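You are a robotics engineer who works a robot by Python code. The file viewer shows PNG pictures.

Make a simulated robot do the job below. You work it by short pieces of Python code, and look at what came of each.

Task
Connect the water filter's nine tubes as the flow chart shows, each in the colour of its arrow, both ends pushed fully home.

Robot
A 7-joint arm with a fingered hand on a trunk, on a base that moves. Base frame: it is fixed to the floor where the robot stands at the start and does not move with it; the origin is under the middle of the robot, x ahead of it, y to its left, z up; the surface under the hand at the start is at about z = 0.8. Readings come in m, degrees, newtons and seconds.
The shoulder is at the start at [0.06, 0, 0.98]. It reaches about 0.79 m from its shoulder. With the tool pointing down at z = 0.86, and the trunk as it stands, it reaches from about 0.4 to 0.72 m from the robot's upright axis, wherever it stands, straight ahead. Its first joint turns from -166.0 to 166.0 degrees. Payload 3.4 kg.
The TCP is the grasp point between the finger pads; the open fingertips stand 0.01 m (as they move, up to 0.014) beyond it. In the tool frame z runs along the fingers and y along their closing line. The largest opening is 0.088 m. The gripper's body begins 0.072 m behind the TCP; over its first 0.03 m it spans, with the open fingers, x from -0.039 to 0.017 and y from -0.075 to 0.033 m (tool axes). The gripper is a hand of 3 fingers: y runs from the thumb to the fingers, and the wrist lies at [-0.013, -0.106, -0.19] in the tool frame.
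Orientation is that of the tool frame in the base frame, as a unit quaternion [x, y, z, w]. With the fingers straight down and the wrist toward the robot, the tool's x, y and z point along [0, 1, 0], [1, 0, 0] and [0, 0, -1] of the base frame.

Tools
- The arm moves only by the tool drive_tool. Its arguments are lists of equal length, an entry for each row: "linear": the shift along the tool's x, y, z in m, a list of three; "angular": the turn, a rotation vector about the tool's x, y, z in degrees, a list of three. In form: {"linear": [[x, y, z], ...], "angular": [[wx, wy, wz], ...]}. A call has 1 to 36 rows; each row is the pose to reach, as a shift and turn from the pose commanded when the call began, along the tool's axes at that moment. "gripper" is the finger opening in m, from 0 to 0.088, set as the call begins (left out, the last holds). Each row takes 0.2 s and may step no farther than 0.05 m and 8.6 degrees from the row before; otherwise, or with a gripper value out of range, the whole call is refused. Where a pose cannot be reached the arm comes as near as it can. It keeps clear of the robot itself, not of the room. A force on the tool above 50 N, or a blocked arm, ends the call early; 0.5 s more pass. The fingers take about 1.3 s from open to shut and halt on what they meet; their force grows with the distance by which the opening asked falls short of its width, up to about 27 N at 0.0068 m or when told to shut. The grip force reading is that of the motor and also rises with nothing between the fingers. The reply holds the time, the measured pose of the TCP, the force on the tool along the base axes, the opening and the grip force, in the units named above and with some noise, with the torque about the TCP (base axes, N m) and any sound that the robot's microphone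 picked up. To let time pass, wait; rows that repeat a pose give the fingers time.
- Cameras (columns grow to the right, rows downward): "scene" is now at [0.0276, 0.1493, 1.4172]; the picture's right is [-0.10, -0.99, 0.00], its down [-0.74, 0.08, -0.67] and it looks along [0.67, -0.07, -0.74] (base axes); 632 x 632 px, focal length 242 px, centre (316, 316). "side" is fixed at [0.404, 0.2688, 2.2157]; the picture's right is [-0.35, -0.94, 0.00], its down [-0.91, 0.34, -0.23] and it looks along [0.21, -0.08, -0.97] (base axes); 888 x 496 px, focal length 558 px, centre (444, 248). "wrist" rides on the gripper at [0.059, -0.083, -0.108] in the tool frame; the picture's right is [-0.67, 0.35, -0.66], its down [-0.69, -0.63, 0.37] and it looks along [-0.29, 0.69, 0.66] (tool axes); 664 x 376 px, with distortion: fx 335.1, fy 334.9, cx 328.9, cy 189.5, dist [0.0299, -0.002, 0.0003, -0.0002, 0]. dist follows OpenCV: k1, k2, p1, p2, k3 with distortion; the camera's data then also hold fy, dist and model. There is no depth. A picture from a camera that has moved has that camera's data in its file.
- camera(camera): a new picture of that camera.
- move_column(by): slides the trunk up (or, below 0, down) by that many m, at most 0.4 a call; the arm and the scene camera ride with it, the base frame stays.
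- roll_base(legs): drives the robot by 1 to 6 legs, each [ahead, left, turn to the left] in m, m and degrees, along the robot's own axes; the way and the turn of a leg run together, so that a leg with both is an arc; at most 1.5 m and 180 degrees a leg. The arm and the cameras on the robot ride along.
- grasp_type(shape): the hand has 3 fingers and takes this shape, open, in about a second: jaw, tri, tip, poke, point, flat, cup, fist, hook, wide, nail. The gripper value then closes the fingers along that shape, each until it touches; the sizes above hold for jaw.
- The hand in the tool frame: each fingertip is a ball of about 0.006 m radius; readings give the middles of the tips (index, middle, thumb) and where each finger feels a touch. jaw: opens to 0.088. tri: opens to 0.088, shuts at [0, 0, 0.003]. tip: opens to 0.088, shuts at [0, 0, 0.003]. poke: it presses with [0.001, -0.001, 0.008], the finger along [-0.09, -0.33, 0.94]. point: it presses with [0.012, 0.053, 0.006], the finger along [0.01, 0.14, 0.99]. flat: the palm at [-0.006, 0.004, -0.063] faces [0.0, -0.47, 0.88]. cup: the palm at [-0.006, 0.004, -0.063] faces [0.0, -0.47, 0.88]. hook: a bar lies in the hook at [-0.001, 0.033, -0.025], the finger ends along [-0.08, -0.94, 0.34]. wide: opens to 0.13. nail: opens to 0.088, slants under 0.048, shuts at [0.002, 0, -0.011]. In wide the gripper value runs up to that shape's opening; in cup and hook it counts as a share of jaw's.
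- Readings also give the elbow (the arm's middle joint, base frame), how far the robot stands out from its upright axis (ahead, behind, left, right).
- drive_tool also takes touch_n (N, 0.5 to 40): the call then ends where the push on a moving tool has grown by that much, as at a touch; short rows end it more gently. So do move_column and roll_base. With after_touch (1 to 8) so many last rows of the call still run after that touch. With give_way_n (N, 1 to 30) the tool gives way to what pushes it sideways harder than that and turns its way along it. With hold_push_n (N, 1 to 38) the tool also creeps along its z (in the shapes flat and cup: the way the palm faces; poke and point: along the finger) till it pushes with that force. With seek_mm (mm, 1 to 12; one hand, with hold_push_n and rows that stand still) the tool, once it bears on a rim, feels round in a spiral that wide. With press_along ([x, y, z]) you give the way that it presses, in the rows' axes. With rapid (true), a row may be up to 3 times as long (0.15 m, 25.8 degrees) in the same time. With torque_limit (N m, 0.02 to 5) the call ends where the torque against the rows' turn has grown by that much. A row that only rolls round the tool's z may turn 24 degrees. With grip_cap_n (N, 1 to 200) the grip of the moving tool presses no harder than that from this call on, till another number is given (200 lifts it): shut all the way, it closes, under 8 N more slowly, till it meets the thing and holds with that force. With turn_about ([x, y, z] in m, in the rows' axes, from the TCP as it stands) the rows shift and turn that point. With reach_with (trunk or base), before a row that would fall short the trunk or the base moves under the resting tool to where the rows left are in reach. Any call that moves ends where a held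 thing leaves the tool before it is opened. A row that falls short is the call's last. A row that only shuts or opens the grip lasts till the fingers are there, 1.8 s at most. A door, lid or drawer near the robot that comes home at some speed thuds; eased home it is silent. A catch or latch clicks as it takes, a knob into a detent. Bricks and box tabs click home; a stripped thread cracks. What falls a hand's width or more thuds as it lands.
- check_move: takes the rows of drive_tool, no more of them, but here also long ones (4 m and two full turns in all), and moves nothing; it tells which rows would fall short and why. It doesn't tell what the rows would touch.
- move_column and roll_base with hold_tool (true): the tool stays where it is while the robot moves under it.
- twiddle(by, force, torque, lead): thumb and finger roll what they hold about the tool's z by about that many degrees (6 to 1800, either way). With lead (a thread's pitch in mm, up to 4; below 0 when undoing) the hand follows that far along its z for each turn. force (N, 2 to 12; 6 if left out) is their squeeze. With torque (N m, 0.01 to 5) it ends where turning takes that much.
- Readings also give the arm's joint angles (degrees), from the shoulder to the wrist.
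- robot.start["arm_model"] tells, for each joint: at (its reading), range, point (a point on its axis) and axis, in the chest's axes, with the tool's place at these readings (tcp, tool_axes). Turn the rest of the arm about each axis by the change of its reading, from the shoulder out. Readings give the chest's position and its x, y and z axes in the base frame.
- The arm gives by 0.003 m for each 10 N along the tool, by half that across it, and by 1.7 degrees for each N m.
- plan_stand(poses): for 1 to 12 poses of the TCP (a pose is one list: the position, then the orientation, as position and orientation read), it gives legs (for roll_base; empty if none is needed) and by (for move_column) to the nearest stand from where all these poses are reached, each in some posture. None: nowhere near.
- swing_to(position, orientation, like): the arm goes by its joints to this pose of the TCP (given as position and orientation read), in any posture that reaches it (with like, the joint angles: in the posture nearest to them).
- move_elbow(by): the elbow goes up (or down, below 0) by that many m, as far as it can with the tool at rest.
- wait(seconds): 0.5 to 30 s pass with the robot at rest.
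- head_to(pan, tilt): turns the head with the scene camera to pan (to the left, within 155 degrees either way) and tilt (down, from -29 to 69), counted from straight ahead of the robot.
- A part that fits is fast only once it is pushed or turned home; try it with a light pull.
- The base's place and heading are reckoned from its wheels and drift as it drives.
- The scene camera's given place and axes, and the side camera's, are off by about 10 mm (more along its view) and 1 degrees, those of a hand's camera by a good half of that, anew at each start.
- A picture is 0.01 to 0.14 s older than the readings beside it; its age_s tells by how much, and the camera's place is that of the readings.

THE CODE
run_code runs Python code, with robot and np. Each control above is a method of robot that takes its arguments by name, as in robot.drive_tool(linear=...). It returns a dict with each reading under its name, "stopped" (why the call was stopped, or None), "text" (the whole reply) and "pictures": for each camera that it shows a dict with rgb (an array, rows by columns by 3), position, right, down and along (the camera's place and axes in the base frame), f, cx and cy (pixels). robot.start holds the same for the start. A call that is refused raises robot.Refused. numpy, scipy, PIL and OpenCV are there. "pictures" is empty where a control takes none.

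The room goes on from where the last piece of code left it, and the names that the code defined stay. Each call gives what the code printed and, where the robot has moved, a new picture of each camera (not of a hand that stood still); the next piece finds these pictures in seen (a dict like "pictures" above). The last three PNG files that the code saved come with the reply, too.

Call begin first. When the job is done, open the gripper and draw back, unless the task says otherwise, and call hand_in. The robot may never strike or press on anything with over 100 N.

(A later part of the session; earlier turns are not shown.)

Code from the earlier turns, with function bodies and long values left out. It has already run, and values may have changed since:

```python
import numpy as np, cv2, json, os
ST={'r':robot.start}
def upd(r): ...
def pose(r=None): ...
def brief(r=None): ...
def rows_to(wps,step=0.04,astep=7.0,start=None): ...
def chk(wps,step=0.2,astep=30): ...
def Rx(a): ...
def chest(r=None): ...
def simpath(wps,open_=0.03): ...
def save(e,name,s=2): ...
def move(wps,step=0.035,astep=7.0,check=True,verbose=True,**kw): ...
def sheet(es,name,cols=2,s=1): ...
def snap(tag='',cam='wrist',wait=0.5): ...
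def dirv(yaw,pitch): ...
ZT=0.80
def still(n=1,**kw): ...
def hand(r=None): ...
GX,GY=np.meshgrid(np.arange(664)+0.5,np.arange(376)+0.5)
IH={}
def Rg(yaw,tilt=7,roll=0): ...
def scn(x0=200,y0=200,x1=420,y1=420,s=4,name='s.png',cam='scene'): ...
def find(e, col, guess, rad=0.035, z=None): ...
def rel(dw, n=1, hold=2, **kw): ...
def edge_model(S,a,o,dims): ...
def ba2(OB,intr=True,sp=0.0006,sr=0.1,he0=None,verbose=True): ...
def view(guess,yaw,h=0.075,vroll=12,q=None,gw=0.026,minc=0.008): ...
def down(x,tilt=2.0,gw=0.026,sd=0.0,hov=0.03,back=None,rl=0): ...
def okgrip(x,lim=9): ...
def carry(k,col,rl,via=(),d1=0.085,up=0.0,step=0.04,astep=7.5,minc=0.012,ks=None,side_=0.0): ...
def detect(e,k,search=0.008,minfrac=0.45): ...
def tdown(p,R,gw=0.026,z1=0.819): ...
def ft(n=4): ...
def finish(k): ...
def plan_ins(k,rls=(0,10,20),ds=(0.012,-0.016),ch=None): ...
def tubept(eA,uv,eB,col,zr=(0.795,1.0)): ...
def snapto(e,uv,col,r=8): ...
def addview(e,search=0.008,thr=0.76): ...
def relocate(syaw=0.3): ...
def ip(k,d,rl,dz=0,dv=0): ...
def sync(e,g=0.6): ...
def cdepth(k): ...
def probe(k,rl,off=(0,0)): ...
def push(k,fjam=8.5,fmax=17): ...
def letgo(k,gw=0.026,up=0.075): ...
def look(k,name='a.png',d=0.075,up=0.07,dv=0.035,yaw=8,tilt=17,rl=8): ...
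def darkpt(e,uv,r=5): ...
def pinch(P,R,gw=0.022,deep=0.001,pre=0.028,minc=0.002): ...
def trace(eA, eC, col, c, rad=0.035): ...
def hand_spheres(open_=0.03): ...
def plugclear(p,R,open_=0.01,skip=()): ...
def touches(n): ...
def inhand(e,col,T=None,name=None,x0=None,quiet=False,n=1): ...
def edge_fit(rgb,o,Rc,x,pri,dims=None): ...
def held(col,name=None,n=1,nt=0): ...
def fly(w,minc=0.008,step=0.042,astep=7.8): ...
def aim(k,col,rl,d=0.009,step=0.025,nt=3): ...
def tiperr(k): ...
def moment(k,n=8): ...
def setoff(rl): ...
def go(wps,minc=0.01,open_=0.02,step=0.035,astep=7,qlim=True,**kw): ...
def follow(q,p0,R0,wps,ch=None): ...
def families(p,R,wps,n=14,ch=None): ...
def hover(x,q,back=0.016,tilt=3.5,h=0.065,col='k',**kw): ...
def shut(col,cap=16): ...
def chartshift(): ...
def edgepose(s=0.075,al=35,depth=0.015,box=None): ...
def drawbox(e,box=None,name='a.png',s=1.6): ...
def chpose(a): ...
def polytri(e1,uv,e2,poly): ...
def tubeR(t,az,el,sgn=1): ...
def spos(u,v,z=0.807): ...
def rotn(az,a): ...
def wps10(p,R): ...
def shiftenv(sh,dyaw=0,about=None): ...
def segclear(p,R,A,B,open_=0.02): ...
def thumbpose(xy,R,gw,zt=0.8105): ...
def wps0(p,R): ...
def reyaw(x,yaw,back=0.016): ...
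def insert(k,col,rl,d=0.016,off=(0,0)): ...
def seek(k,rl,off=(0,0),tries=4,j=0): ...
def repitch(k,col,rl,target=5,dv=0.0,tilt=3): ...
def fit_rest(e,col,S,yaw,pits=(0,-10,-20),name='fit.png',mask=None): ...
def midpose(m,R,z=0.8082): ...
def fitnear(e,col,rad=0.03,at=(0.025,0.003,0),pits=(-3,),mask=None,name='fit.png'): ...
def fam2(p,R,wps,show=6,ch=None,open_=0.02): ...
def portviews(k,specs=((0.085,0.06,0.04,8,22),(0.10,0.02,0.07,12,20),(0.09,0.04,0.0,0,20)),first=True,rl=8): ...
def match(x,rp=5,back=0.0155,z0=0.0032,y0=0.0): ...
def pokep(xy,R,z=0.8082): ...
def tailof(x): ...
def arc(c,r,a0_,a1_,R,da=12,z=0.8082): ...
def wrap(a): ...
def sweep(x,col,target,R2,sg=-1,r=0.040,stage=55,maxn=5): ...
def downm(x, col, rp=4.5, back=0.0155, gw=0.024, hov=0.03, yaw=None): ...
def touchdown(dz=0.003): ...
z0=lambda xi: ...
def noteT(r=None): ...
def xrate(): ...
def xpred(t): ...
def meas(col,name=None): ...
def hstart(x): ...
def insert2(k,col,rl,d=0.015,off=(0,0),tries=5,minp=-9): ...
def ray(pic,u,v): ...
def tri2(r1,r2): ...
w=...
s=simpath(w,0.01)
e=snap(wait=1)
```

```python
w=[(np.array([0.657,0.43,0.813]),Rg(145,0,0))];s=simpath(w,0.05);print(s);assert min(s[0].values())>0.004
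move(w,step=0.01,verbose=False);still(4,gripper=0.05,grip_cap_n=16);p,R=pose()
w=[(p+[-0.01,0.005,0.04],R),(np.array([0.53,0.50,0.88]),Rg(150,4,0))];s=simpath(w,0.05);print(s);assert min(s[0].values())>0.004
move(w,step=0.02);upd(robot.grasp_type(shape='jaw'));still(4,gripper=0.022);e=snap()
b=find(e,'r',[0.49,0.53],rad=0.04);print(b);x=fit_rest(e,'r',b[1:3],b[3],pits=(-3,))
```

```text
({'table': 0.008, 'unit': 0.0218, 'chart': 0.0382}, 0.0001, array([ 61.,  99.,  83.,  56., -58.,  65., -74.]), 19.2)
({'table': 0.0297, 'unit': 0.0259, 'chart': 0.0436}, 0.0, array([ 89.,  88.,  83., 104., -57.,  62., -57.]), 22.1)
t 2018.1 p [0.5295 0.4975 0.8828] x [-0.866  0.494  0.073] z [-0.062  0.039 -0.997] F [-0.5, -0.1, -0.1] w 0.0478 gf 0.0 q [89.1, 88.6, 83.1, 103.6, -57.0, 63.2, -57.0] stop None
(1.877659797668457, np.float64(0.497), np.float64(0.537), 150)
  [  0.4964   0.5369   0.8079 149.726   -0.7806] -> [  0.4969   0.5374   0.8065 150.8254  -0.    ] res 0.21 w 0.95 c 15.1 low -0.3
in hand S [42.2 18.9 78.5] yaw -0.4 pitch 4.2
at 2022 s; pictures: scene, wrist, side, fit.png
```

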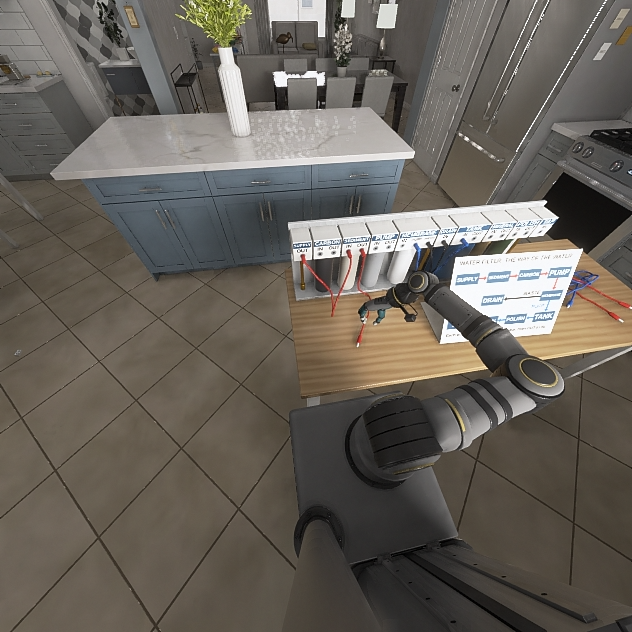

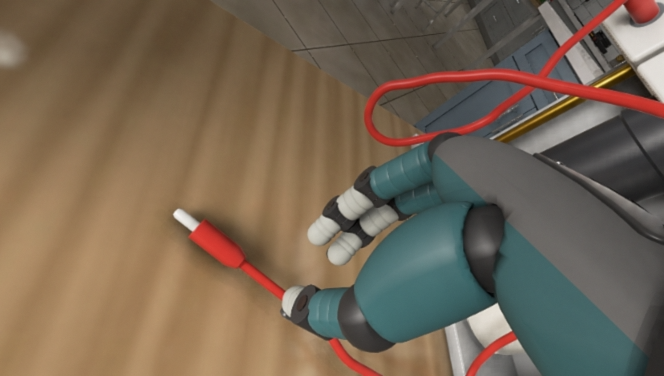

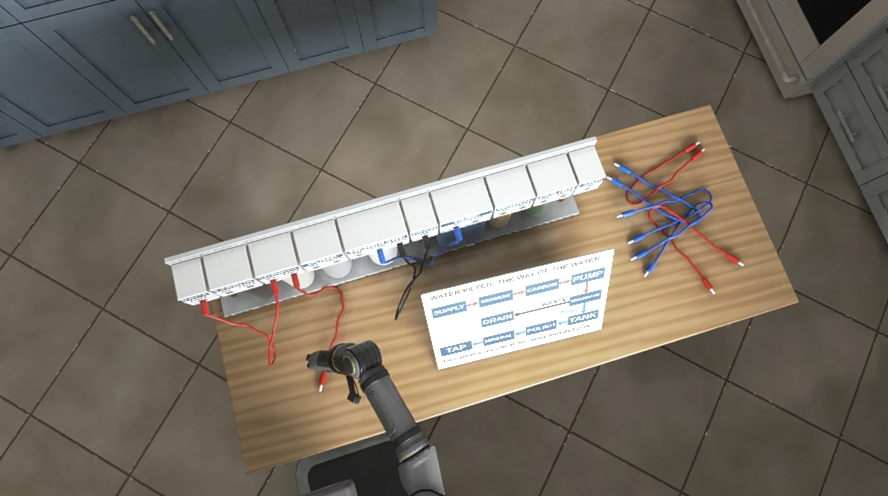

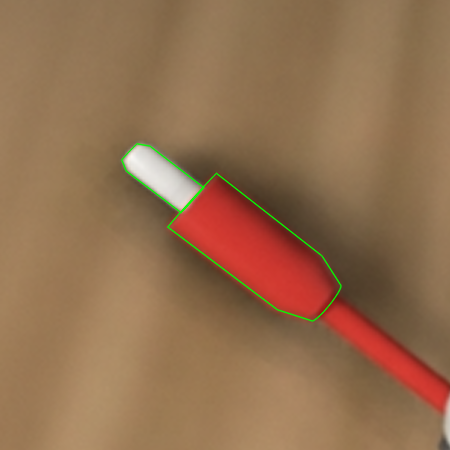

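```python
def watch(col,n=6,dt=1.5):
    for i in range(n):
        xx,e=meas(col)
        if xx is None: return None
        r=e['r'];print('      gf',r['finger_force'],'w',r['width'],'tz',[None if a is None else round(a[2]*1000,1) for a in r['touch']],'cz',[round(a[2]*1000,1) for a in r['fingertips']])
        if xx[2]-np.tan(np.radians(xx[4]))*xx[0]>0.0075: return xx
        noteT(upd(robot.wait(seconds=dt)))
    return xx
x1=downm(x,'r',rp=10,back=0.0165,gw=0.021);pg=pose()
for cap in (16,6):
    print('CAP',cap)
    if cap<8: still(6,gripper=0.0,grip_cap_n=cap)
    xi=shut('r',cap);hstart(xi);rel([0,0,0.004],1,0);watch('r',6)
    rel([0,0,-0.004],1,1);still(3,gripper=0.021)
```

```text
down z 0.8124 q [86.5, 92.4, 74.2, 103.8, -58.7, 58.8, -56.6] touch [None, [-0.0123, 0.0136, 0.0094], None]
  [  0.4964   0.5367   0.8069 157.8706   8.3762] -> [  0.4966   0.5365   0.8069 147.8982  -4.3887] res 0.30 w 0.97 c 17.9 low 0.1
in hand S [15.3  0.9  8.2] yaw 3.1 pitch 14.4
CAP 16
  ih tip [29.9  0.1 11.3] yaw -0.1 pitch 13.1 z0 4.3 Sx 15.3 ty 0.7 y0 0.0 zt 3.5 res 0.21 w 0.97
  t 2030.1 tip [29.7 -0.  11.9] yaw -0.2 pitch 14.2 z0 4.4 Sx 15.1 res 0.22 w 0.97 rate 0.53
      gf 16.4 w 0.0079 tz [3.6, 2.9, 3.6] cz [4.1, 3.0, 1.9]
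  t 2032.1 tip [29.7 -0.1 11.9] yaw -0.4 pitch 14.2 z0 4.4 Sx 15.1 res 0.22 w 0.97 rate 0.28
      gf 15.8 w 0.0079 tz [4.1, 3.0, 2.9] cz [4.1, 3.0, 1.9]
  t 2034.1 tip [29.7 -0.2 11.8] yaw -0.5 pitch 14.1 z0 4.4 Sx 15.2 res 0.22 w 0.97 rate -0.05
      gf 15.5 w 0.0079 tz [3.7, 2.6, 2.9] cz [4.1, 3.0, 1.9]
  t 2036.2 tip [29.7 -0.2 11.8] yaw -0.4 pitch 14.1 z0 4.3 Sx 15.2 res 0.22 w 0.97 rate -0.05
      gf 15.6 w 0.0079 tz [3.6, 2.7, 3.1] cz [4.1, 3.0, 1.9]
  t 2038.2 tip [29.9 -0.6 12.8] yaw -0.3 pitch 14.4 z0 5.2 Sx 15.3 res 0.25 w 0.97 rate 0.42
      gf 15.9 w 0.0063 tz [4.1, 2.6, 3.8] cz [4.1, 3.0, 3.1]
  t 2040.2 tip [29.2 -0.2 12.2] yaw 0.8 pitch 13.8 z0 5.0 Sx 14.6 res 0.23 w 0.96 rate 0.17
      gf 15.6 w 0.007 tz [3.8, 3.2, 3.8] cz [2.4, 3.0, 3.1]
CAP 6
  ih tip [30.   1.1 11. ] yaw 4.2 pitch 11.2 z0 5.1 Sx 15.3 ty 3.7 y0 -1.1 zt 3.9 res 0.20 w 0.97
  t 2048.8 tip [29.3  1.4 12.1] yaw 4.9 pitch 12.5 z0 5.7 Sx 14.7 res 0.20 w 0.96 rate 0.96
      gf 5.8 w 0.0109 tz [3.4, 2.8, 4.6] cz [3.6, 3.1, 2.2]
  t 2050.8 tip [29.1  0.1 11.7] yaw 2.8 pitch 12.0 z0 5.5 Sx 14.4 res 0.21 w 0.96 rate 0.28
      gf 6.1 w 0.0109 tz [4.0, 3.7, 4.4] cz [3.6, 3.1, 2.0]
  t 2052.8 tip [29.2  0.2 11.6] yaw 3.0 pitch 12.0 z0 5.4 Sx 14.5 res 0.21 w 0.96 rate -0.22
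      gf 6.2 w 0.0108 tz [3.8, 4.8, 4.8] cz [3.6, 3.1, 2.0]
  t 2054.8 tip [29.4  0.1 11.7] yaw 2.9 pitch 12.5 z0 5.1 Sx 14.7 res 0.23 w 0.96 rate -0.01
      gf 6.4 w 0.0103 tz [3.9, 2.9, 4.0] cz [2.8, 3.1, 2.0]
  t 2056.8 tip [29.4  0.  11.7] yaw 2.7 pitch 12.5 z0 5.2 Sx 14.7 res 0.26 w 0.96 rate 0.02
      gf 6.1 w 0.0103 tz [3.2, 3.1, 4.6] cz [2.8, 3.1, 2.0]
  t 2058.8 tip [29.4 -0.1 11.6] yaw 2.7 pitch 12.5 z0 5.0 Sx 14.8 res 0.26 w 0.96 rate -0.04
      gf 6.1 w 0.0103 tz [3.8, 3.3, 3.4] cz [2.8, 3.1, 2.0]
at 2062 s; pictures: scene, wrist, side, fit.png, ih.png
```

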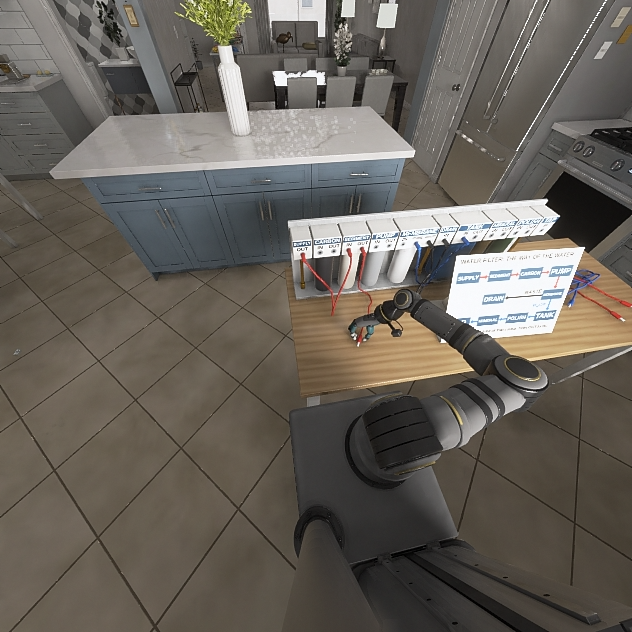

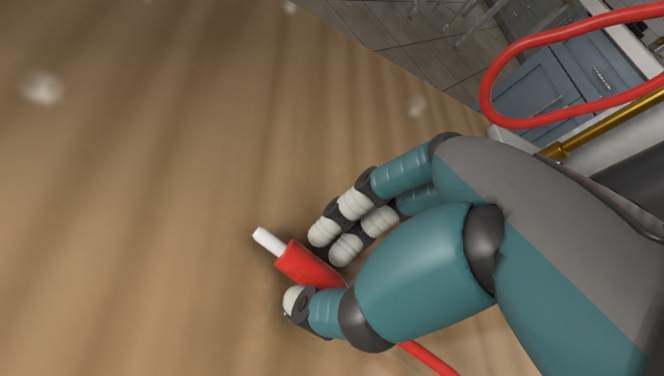

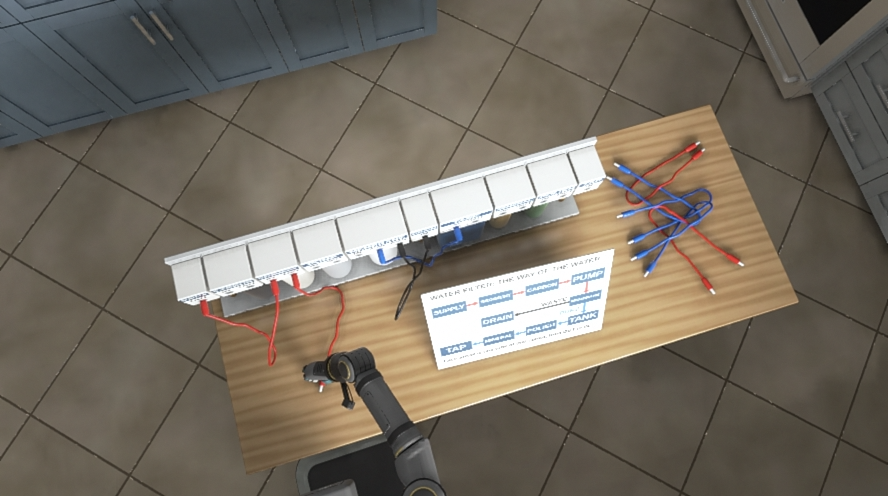

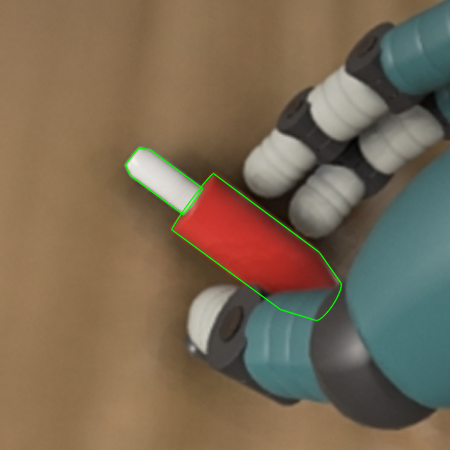

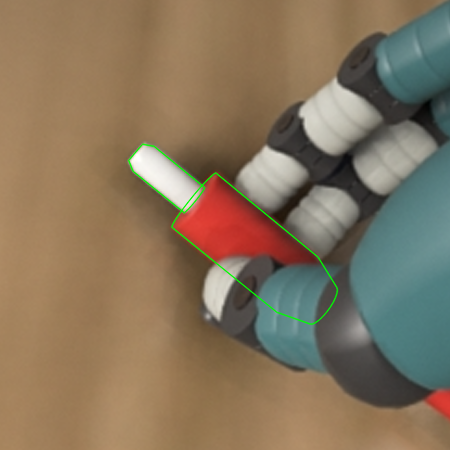

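```python
e=snap();x=fit_rest(e,'r',x1[:2],x1[3],pits=(-3,),mask=GX<352);print(ST['r'].keys())
def match(x,rp=4,back=0.0155,z0=0.0032,y0=0.0,rl=0):
    R2=Rg(x[3],x[4]+rp,0)@Rx(rl);c=x[:3]-dirv(x[3],x[4])*back
    return c-R2@np.array([0,y0,z0]),R2
xf=np.r_[x[:2],ZT+0.0068,x[3],0];p2,R2=match(xf,3.5,0.0155,0.003,0,rl=3);print(R2[:,1],p2)
move([(p2+[0,0,0.003],R2)],verbose=False,gripper=0.018);touchdown(0.005);hand()
xi=shut('r',27);hand();hstart(xi);rel([0,0,0.004],1,0);watch('r',3)
```

```text
[  0.4958   0.537    0.8067 165.0719  17.3602] -> [  0.4965   0.5366   0.8065 148.4194  -3.0963] res 0.32 w 0.97 c 18.6 low -0.3
in hand S [14.7 -0.7  8.4] yaw 2.6 pitch 13.1
dict_keys(['stopped', 'text', 'time', 'position', 'orientation', 'wrist_force', 'mean force', 'ft_torque', 'width', 'finger_force', 'shape', 'fingertips', 'joint angles', 'elbow', 'trunk travel left (down, up)', 'robot x, y, heading', 'stands out', 'chest position', 'chest axes', 'head pan, tilt', 'pictures'])
[ 0.5203  0.8524 -0.0522] [0.5099 0.5285 0.8098]
z 0.8122 touch
w 0.019 gf 0.0 tips [[0.005, 0.0149, 0.0026], [-0.0088, 0.0149, 0.0035], [0.0004, -0.0152, 0.0019]] touch None stop None snd []
  ih tip [30.9  2.4  8.6] yaw 4.0 pitch 5.1 z0 5.9 Sx 16.0 ty 5.2 y0 0.3 zt 3.6 res 0.26 w 0.96
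w 0.0054 gf 27.2 tips [[0.004, 0.0097, 0.0036], [-0.0096, 0.0092, 0.0042], [0.0016, -0.0097, 0.002]] touch [[0.0049, 0.0068, 0.0032], [-0.008, 0.006, 0.0042], [0.0005, -0.0056, 0.0038]] stop None snd []
  t 2070.3 tip [30.8  2.3  9. ] yaw 3.7 pitch 5.5 z0 6.0 Sx 15.9 res 0.27 w 0.96 rate 0.30
      gf 27.2 w 0.0054 tz [3.9, 5.0, 3.3] cz [3.6, 4.2, 2.0]
  t 2072.3 tip [30.6  2.3  9.1] yaw 4.0 pitch 5.8 z0 6.0 Sx 15.8 res 0.25 w 0.96 rate 0.21
      gf 26.9 w 0.0052 tz [3.4, 3.0, 2.5] cz [2.7, 4.4, 2.0]
  t 2074.3 tip [30.7  2.1  8.8] yaw 4.0 pitch 5.7 z0 5.8 Sx 15.8 res 0.23 w 0.94 rate -0.07
      gf 27.4 w 0.0052 tz [3.8, 4.1, 2.5] cz [2.7, 4.4, 2.0]
at 2076 s; pictures: scene, wrist, side, fit.png, ih.png
```

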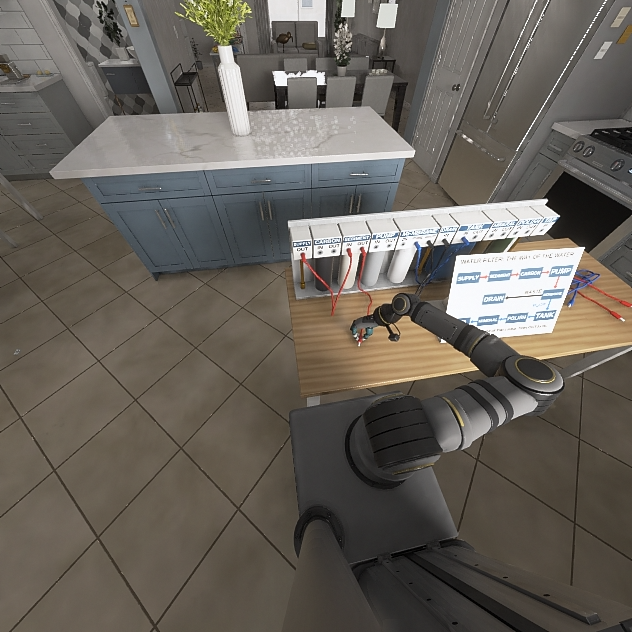

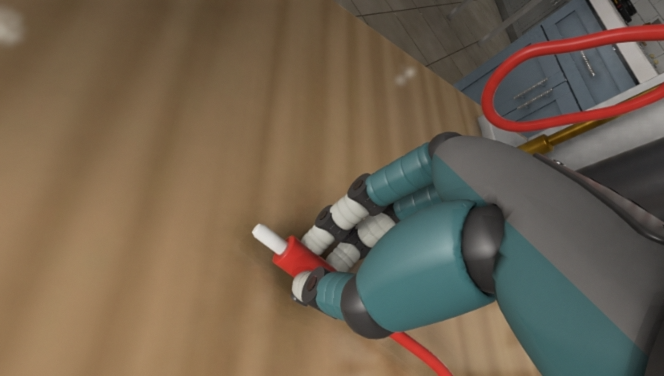

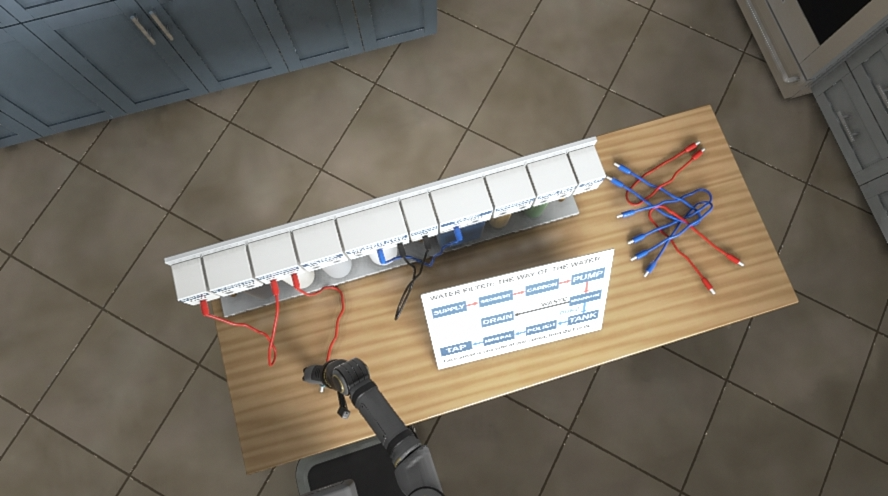

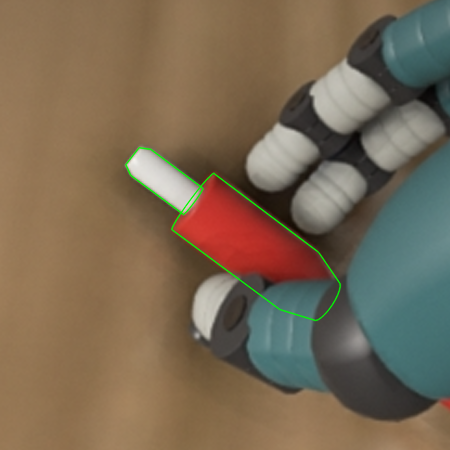

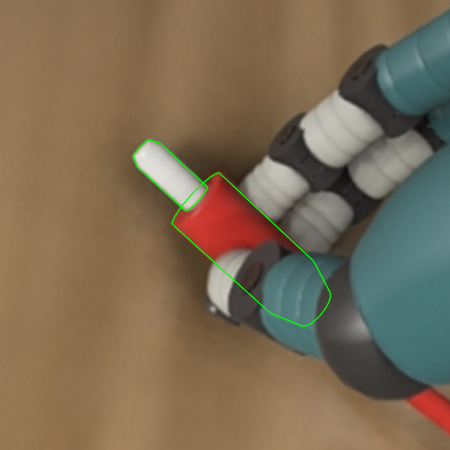

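```python
p,R=pose();outs=[]
for yw in (120,95,70,50):
    r=move([(np.array([0.512,0.528,0.822]),Rg(yw,4,0))],step=0.03,astep=7,verbose=False);noteT()
    print('yaw',yw,'torque',r.get('ft_torque'))
    if r['stopped']: break
    xx,e=meas('r');outs.append(e)
    if xx is None: break
if xx is not None: watch('r',3)
sheet(outs,'a.png',2)
```

```text
yaw 120 torque [0.02, -0.01, -0.04]
NOT HELD None 0.0
at 2079 s; pictures: scene, wrist, side, a.png
```

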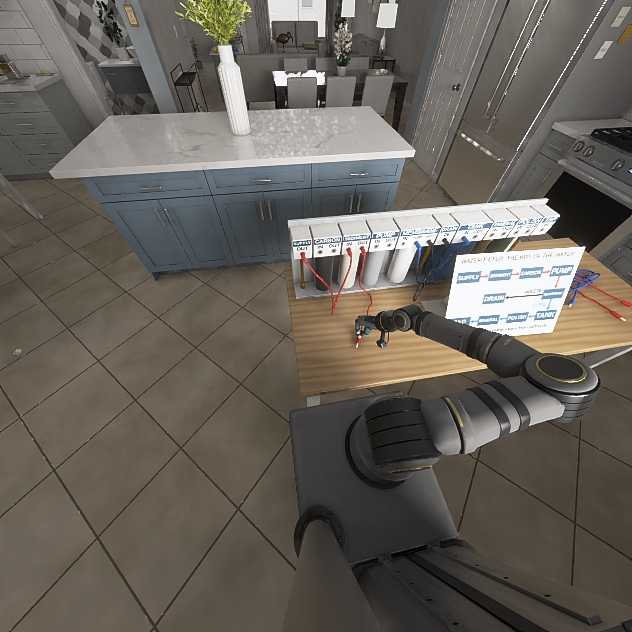

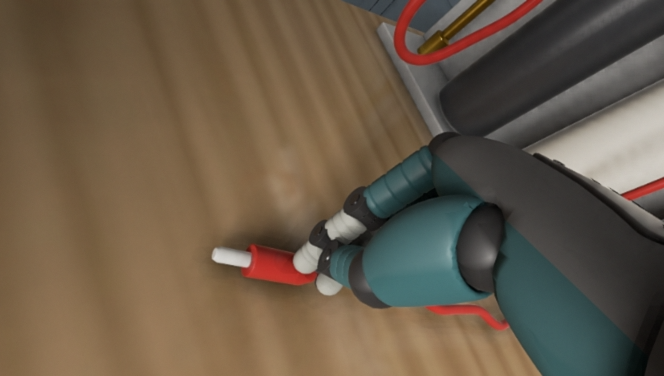

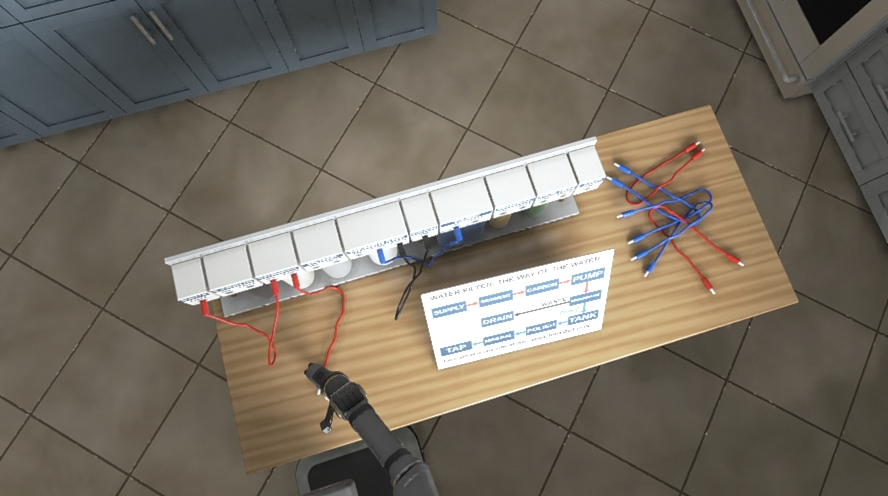

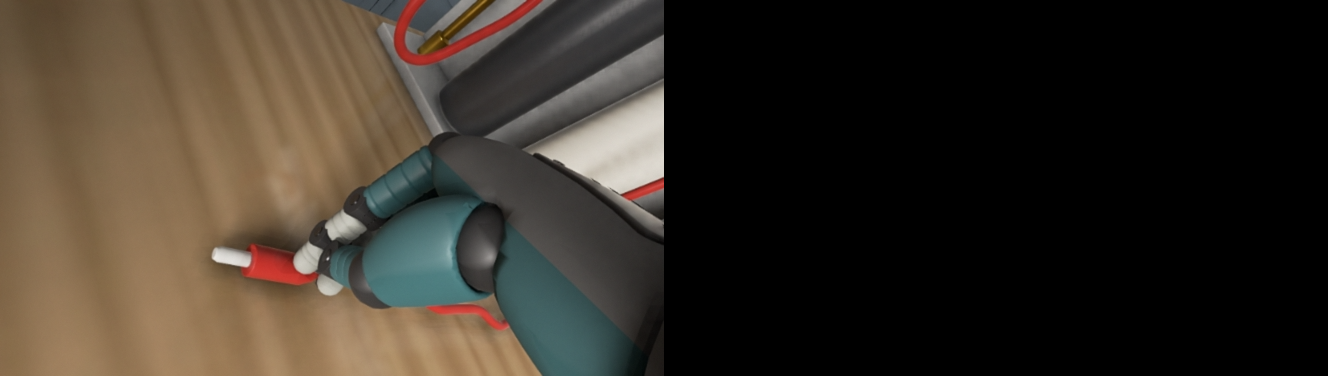

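```python
def downm(x,col,rp=3.5,back=0.0155,gw=0.021,hov=0.03,yaw=None,rl=-3,fit=True):
    x=np.array(x,float);flat=x[4]>-6
    if flat: x[4]=0;x[2]=ZT+0.0068
    if yaw is not None: x[:3]=x[:3]-dirv(x[3],x[4])*back+dirv(yaw,x[4])*back;x[3]=yaw
    p2,R2=match(x,rp,back,0.0028,0,rl if flat else 0);p2[2]=max(p2[2],0.8098)
    w=[(p2+[0,0,hov],R2),(p2+[0,0,0.005],R2)];s=simpath(w,gw);assert s[1]<0.002 and min(s[0].values())>0.002,s
    r=move(w,gripper=gw,step=0.022,verbose=False);assert not r['stopped']
    for i in range(2):
        lin,ang=rows_to([(p2-[0,0,0.003 if flat else 0],R2)],0.0012,4);r=upd(robot.drive_tool(linear=lin,angular=ang,touch_n=2.5))
        if not flat or r.get('touch') or not r['stopped']: break
    if r['stopped']: rel([0,0,0.0004],1,0)
    print('down z %.4f'%pose()[0][2],'q',ST['r']['joint angles'],'touch',r.get('touch'))
    if fit: e=snap();return fit_rest(e,col,x[:2],x[3],pits=(x[4],),mask=GX<352)
def shake(col,n=3):
    for i in range(n):
        ang=[[0,0,a] for a in (7,14,21,14,7,0,-7,-14,-7,0)];lin=[[0,0,-0.002*min(j,9-j,2)] for j in range(10)]
        r=upd(robot.drive_tool(linear=lin,angular=ang));noteT()
        xx,e=meas(col)
        if xx is None or z0(xx)>6.8: return xx
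    return xx
def regrab(col,guess,**kw):
    p,R=pose();move([(p+[0,0,0.03],R)],gripper=0.022,verbose=False);e=snap();b=find(e,col,guess,rad=0.025);x=fit_rest(e,col,b[1:3],b[3],pits=(-3,),name=None)
    return downm(x,col,**kw)
x1=regrab('r',[0.497,0.537],rl=0,rp=6)
for cap in (6,16):
    print('CAP',cap)
    if cap<8: still(6,gripper=0.0,grip_cap_n=cap)
    xi=shut('r',cap);hstart(xi);rel([0,0,0.004],1,0);xx=shake('r',4)
    if xx is None: break
    rel([0,0,-0.004],1,1);still(3,gripper=0.021)
```

```text
[  0.4902   0.5432   0.8078 150.3785   1.0592] -> [  0.4908   0.5433   0.8066 149.256   -2.8518] res 0.21 w 0.90 c 14.2 low -0.2
in hand S [22.6 -8.9 47.8] yaw -28.8 pitch 6.1
down z 0.8161 q [89.8, 87.9, 73.4, 111.4, -59.7, 52.1, -53.7] touch None
  [  0.4909   0.5445   0.8061 163.8705  29.3779] -> [  0.492    0.544    0.8064 148.9864  -1.3629] res 0.16 w 0.93 c 11.1 low -0.4
in hand S [14.1  1.  11.4] yaw 0.1 pitch 7.4
CAP 6
NOT HELD None 0.0
NOT HELD None 0.0
at 2101 s; pictures: scene, wrist, side, fit.png
```

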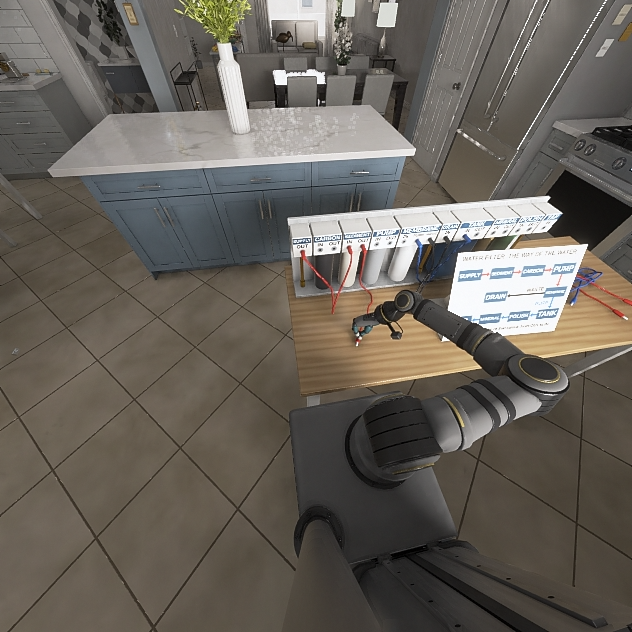

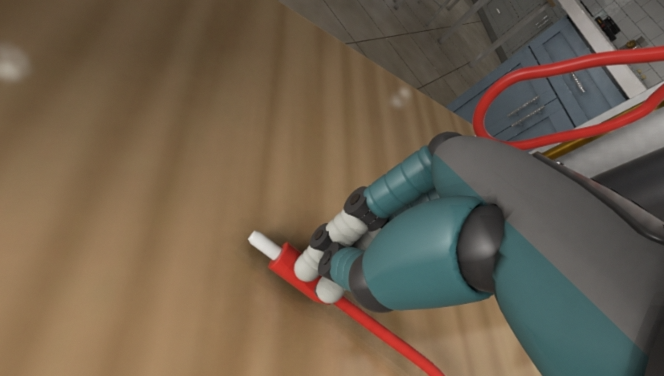

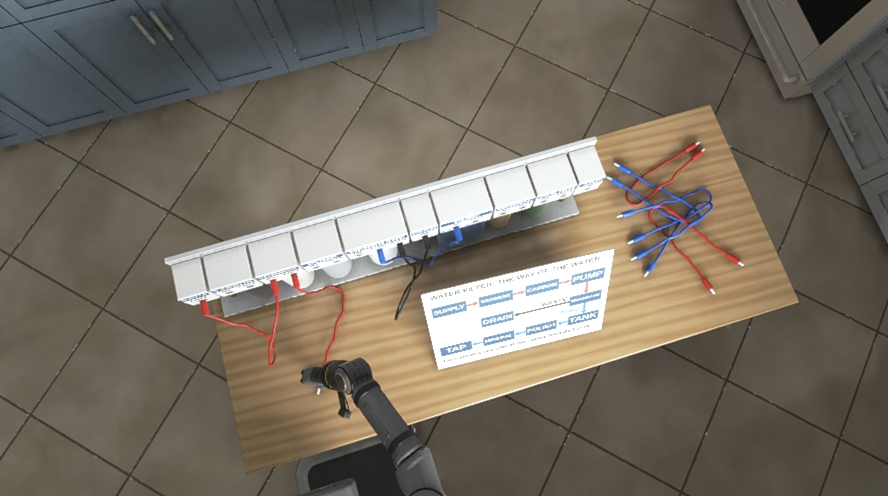

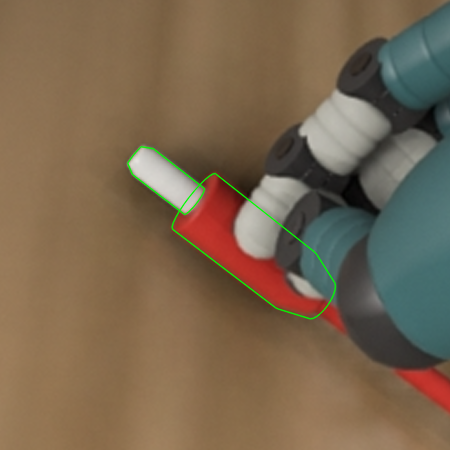

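```python
hand();print(chest()[0],ST['r']['trunk travel left (down, up)'],ST['r']['head pan, tilt'])
rel([0,0,0.03],1,0);r=still(6,gripper=0.06,grip_cap_n=16);hand();print(r['text'][:600])
```

```text
w 0.0 gf 5.6 tips [[0.0032, -0.0043, -0.0004], [-0.0089, -0.0062, -0.0024], [-0.0007, 0.006, -0.0018]] touch None stop None snd []
[0.1027 0.6247 1.0887] [-0.566, 0.024] [-10.0, 54.9]
w 0.0131 gf 0.1 tips [[0.0052, -0.0007, -0.0035], [-0.009, 0.0023, -0.0063], [-0.0011, 0.0068, -0.0056]] touch None stop None snd []
time: 2108.2
position: [0.5048, 0.5357, 0.8512]
orientation: [0.265, 0.963, 0.017, -0.053]
wrist_force: [0.6, 0.9, 0.0]
mean force: [-0.02, -0.07, 0.05]
ft_torque: [0.01, -0.01, 0.04]
width: 0.0131
finger_force: 0.1
shape: jaw
fingertips: [[0.0052, -0.0007, -0.0035], [-0.009, 0.0023, -0.0063], [-0.0011, 0.0068, -0.0056]]
joint angles: [91.2, 83.6, 78.4, 113.3, -54.7, 54.9, -52.6]
elbow: [0.1835, 0.3597, 1.1053]
joints allow a turn about the tool's z of: [40.0, -150.0]
trunk travel left (down, up): [-0.559, 0.031]
robot x, y, heading: [0.1044, 0.6237, -2.3]
stands out: [0.444, 0.275, 0.272, 0.3
at 2109 s; pictures: scene, wrist, side
```

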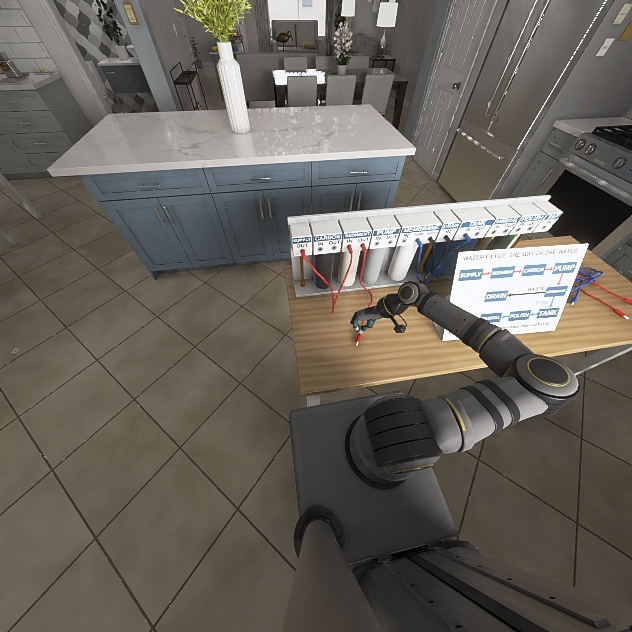

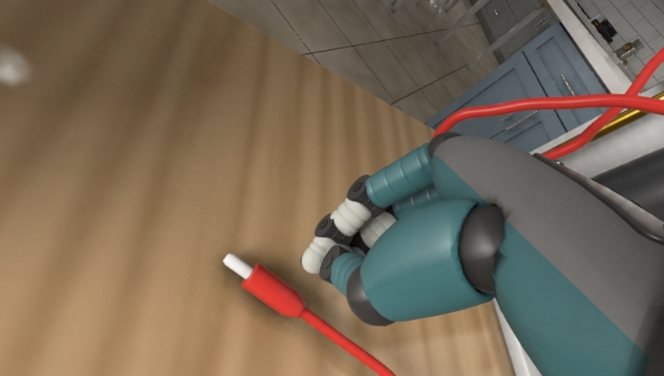

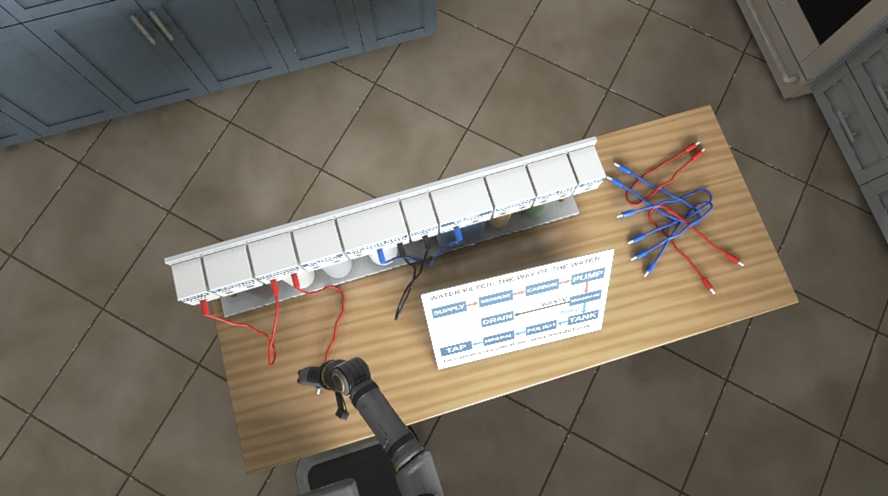

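```python
rel([0,0,0.02],1,0)
upd(robot.grasp_type(shape='tip'));hand()
still(5);hand()
if ST['r']['width']>0.05:
    upd(robot.grasp_type(shape='jaw'));still(5,gripper=0.022);hand()
```

```text
w 0.0795 gf 0.0 tips [[0.0019, 0.0475, 0.003], [-0.009, -0.002, -0.0369], [-0.0002, -0.0472, 0.0023]] touch None stop None snd []
w 0.0827 gf 0.1 tips [[-0.0004, 0.0485, 0.0017], [-0.0073, -0.0032, -0.0393], [-0.0007, -0.0503, 0.001]] touch None stop None snd []
w 0.02 gf 0.1 tips [[0.0051, 0.0166, 0.0041], [-0.0089, 0.0177, 0.003], [-0.0002, -0.0181, 0.003]] touch None stop None snd []
at 2117 s; pictures: scene, wrist, side
```

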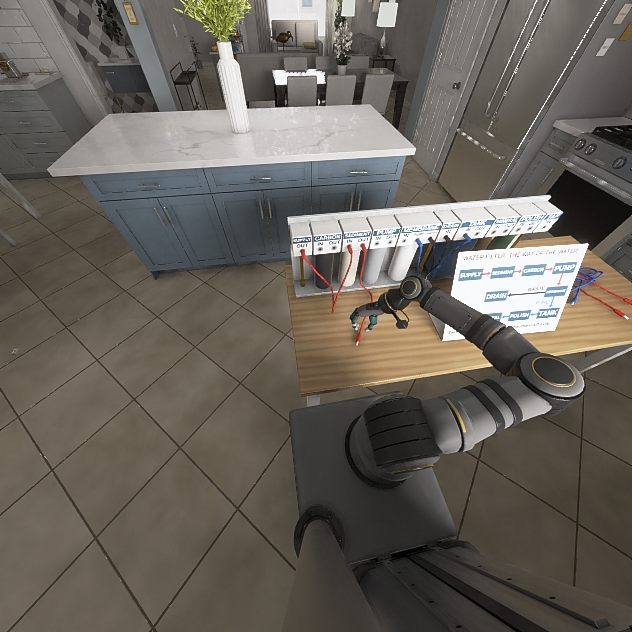

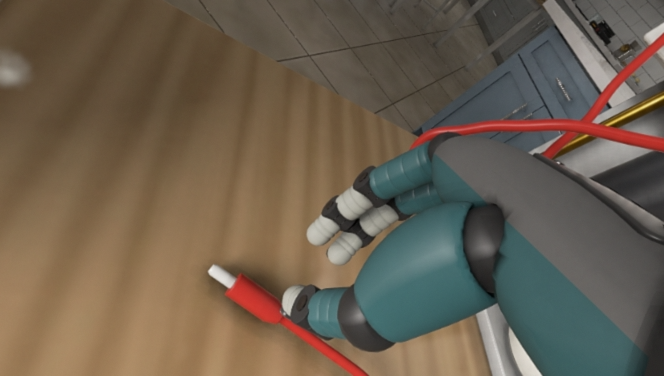

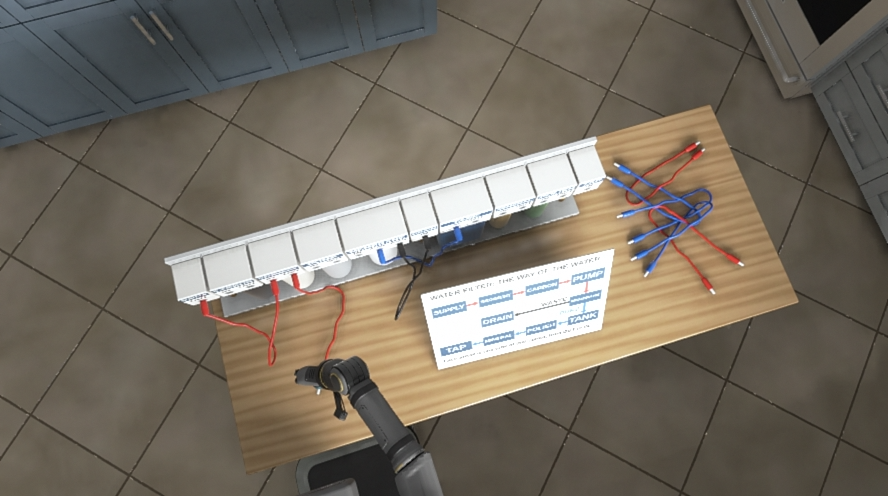

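```python
upd(robot.move_column(by=0.03,hold_tool=True));print(chest()[0])
e=snap();b=find(e,'r',[0.492,0.544],rad=0.02);x=fit_rest(e,'r',b[1:3],b[3],pits=(-3,),name=None)
x1=downm(x,'r',rl=0,rp=6)
for cap in (6,16):
    print('CAP',cap)
    if cap<8: still(6,gripper=0.0,grip_cap_n=cap)
    xi=shut('r',cap)
    if xi is None: break
    hstart(xi);rel([0,0,0.004],1,0);xx=shake('r',4)
    if xx is None: break
    rel([0,0,-0.004],1,1);still(3,gripper=0.021)
```

```text
[0.1046 0.6251 1.1134]
  [  0.4912   0.5436   0.8076 151.8431   4.2787] -> [  0.4917   0.5439   0.8065 148.7746  -3.9258] res 0.25 w 0.94 c 17.4 low -0.3
in hand S [ 8.3  0.5 65.4] yaw 0.4 pitch 10.2
down z 0.8110 q [88.5, 88.3, 68.9, 109.9, -59.0, 47.8, -56.9] touch [None, [-0.0135, 0.0152, 0.0106], None]
  [  0.4912   0.5439   0.8074 158.4255   9.8378] -> [  0.4921   0.5442   0.8065 148.9876  -3.1284] res 0.27 w 0.99 c 18.0 low -0.3
in hand S [15.2  1.3  6. ] yaw -0.4 pitch 8.8
CAP 6
  ih tip [29.9 -0.8  7.9] yaw 0.2 pitch 8.2 z0 3.6 Sx 15.0 ty -1.1 y0 -1.0 zt 2.8 res 0.17 w 0.95
  t 2130.8 tip [29.6 -1.5  7.9] yaw -1.3 pitch 7.9 z0 3.8 Sx 14.8 res 0.21 w 0.95 rate 0.02
  t 2133.8 tip [30.1 -0.2  8. ] yaw 1.3 pitch 7.9 z0 3.8 Sx 15.3 res 0.22 w 0.97 rate 0.02
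  t 2136.8 tip [29.7 -1.1  8.2] yaw -0.5 pitch 8.0 z0 4.1 Sx 14.8 res 0.20 w 0.97 rate 0.09
  t 2139.8 tip [29.5 -1.6  8. ] yaw -1.3 pitch 7.8 z0 3.9 Sx 14.7 res 0.19 w 0.95 rate 0.01
CAP 16
  ih tip [29.3 -0.5  8.9] yaw -0.5 pitch 7.6 z0 5.0 Sx 14.4 ty -4.5 y0 -0.4 zt 3.7 res 0.20 w 0.97
  t 2148.7 tip [28.7  0.1 11. ] yaw 0.8 pitch 10.1 z0 5.9 Sx 13.9 res 0.20 w 0.96 rate 0.93
  t 2151.7 tip [28.6  0.2 11.9] yaw 1.3 pitch 10.7 z0 6.5 Sx 13.8 res 0.18 w 0.98 rate 0.79
  t 2154.8 tip [28.  -2.4 14.6] yaw -3.3 pitch 7.5 z0 10.9 Sx 13.1 res 0.18 w 0.94 rate 1.06
at 2158 s; pictures: scene, wrist, side, fit.png, ih.png
```

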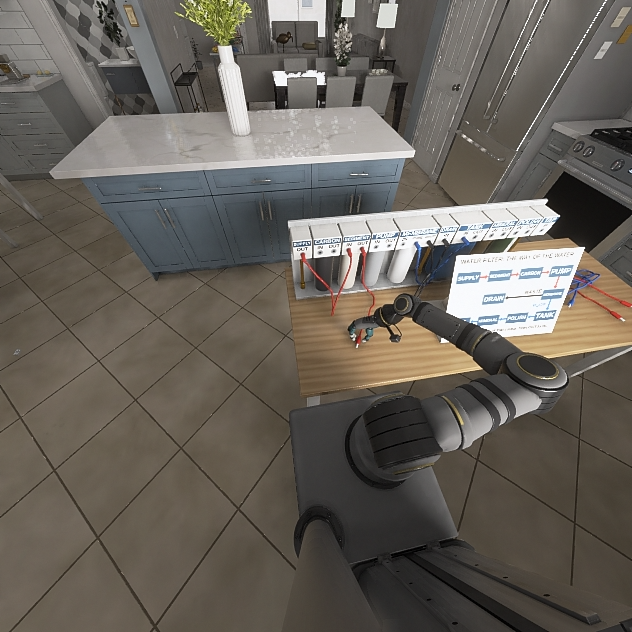

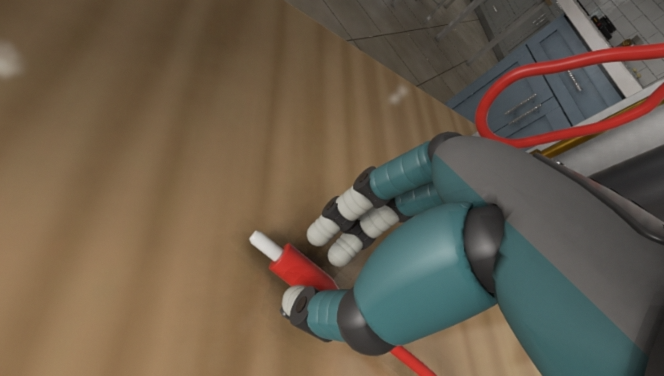

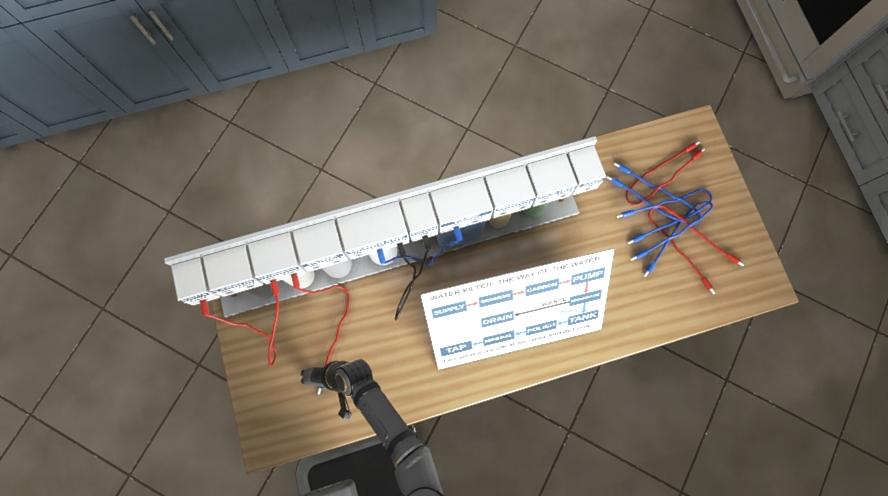

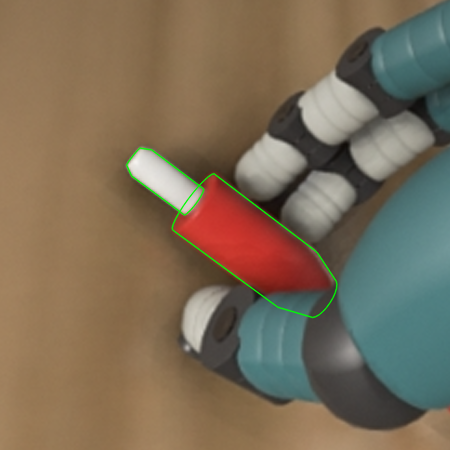

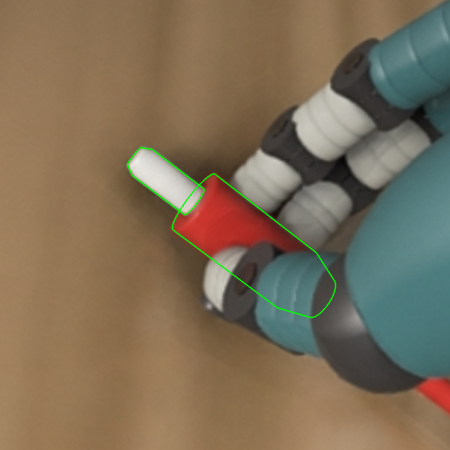

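```python
def shutl(col,cap=6):
    still(5,gripper=0.0,grip_cap_n=cap);IH.clear();IH['x']=np.array([0.016,-0.001,0.004,0,3]);x,e=held(col,'ih.png',1,2)
    if x is not None: hstart(x)
    return x
def staged(ws,col,lim=(-7,16,0,5.8),step=0.04,astep=7.5):
    for w in ws:
        w=[w] if isinstance(w,tuple) else w
        s=simpath(w,0.01);m=dict(s[0]);m.pop('table');assert min(m.values())>0.006 and s[1]<0.002 and s[0]['table']>0.002,s
        r=move(w,step=step,astep=astep,verbose=False);noteT()
        if r['stopped']: return False
        xx,e=meas(col)
        if xx is None or not(lim[0]<xx[4]<lim[1] and lim[2]<z0(xx)<lim[3]): print('grip drifting');return False
    return True
x1=regrab('r',[0.492,0.544],rl=-2.5,rp=4.5)
xi=shutl('r');hand()
if okgrip(xi) and 1.0<z0(xi)<4.6:
    p,R=pose()
    print(staged([[(p+[0.005,0,0.012],R),(np.array([0.525,0.535,0.84]),Rg(90,4,0))],(np.array([0.53,0.53,0.95]),Rg(55,4,0)),(np.array([0.56,0.54,1.06]),Rg(15,4,6))],'r'));brief()
```

```text
[  0.4892   0.5421   0.8083 161.3958  23.4949] -> [  0.4911   0.5421   0.8064 146.9764  -2.8521] res 0.21 w 0.95 c 15.2 low -0.4
in hand S [11.1  0.4 38.1] yaw 1.8 pitch 8.7
down z 0.8102 q [90.9, 85.5, 69.2, 112.5, -55.7, 44.9, -58.1] touch [None, None, [0.0004, -0.0183, 0.0094]]
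  [  0.4897   0.5416   0.8075 161.4513  13.6615] -> [  0.491    0.5417   0.8064 146.8453  -3.1576] res 0.24 w 0.99 c 18.1 low -0.4
in hand S [15.7 -0.1  5.1] yaw -0.1 pitch 7.6
  ih tip [30.2 -0.5  6.7] yaw 1.0 pitch 6.7 z0 3.2 Sx 15.3 ty -3.5 y0 -1.2 zt 3.6 res 0.16 w 0.98
w 0.0092 gf 6.4 tips [[0.0044, 0.0097, 0.0034], [-0.0088, 0.0093, 0.0032], [-0.0005, -0.0117, 0.0032]] touch [[0.0052, 0.0056, 0.0034], [-0.0085, 0.0061, 0.0037], [0.0006, -0.0088, 0.0039]] stop None snd []
  t 2169.5 tip [30.3 -1.9  6.4] yaw -1.5 pitch 5.2 z0 3.6 Sx 15.4 res 0.82 w 0.98 rate -0.18
  t 2174.3 tip [30.5 -2.6  2.7] yaw -3.0 pitch -1.8 z0 3.6 Sx 15.6 res 0.18 w 0.90 rate -0.94
NOT HELD None 0.0068
grip drifting
False
t 2178.2 p [0.5618 0.5386 1.0584] x [0.965 0.252 0.068] z [ 0.039  0.116 -0.992] F [0.0, -0.3, 0.5] w 0.0068 gf 0.0 q [31.7, 5.5, 34.3, 110.2, 141.7, -59.1, -85.3] stop None
at 2179 s; pictures: scene, wrist, side, fit.png, ih.png
```

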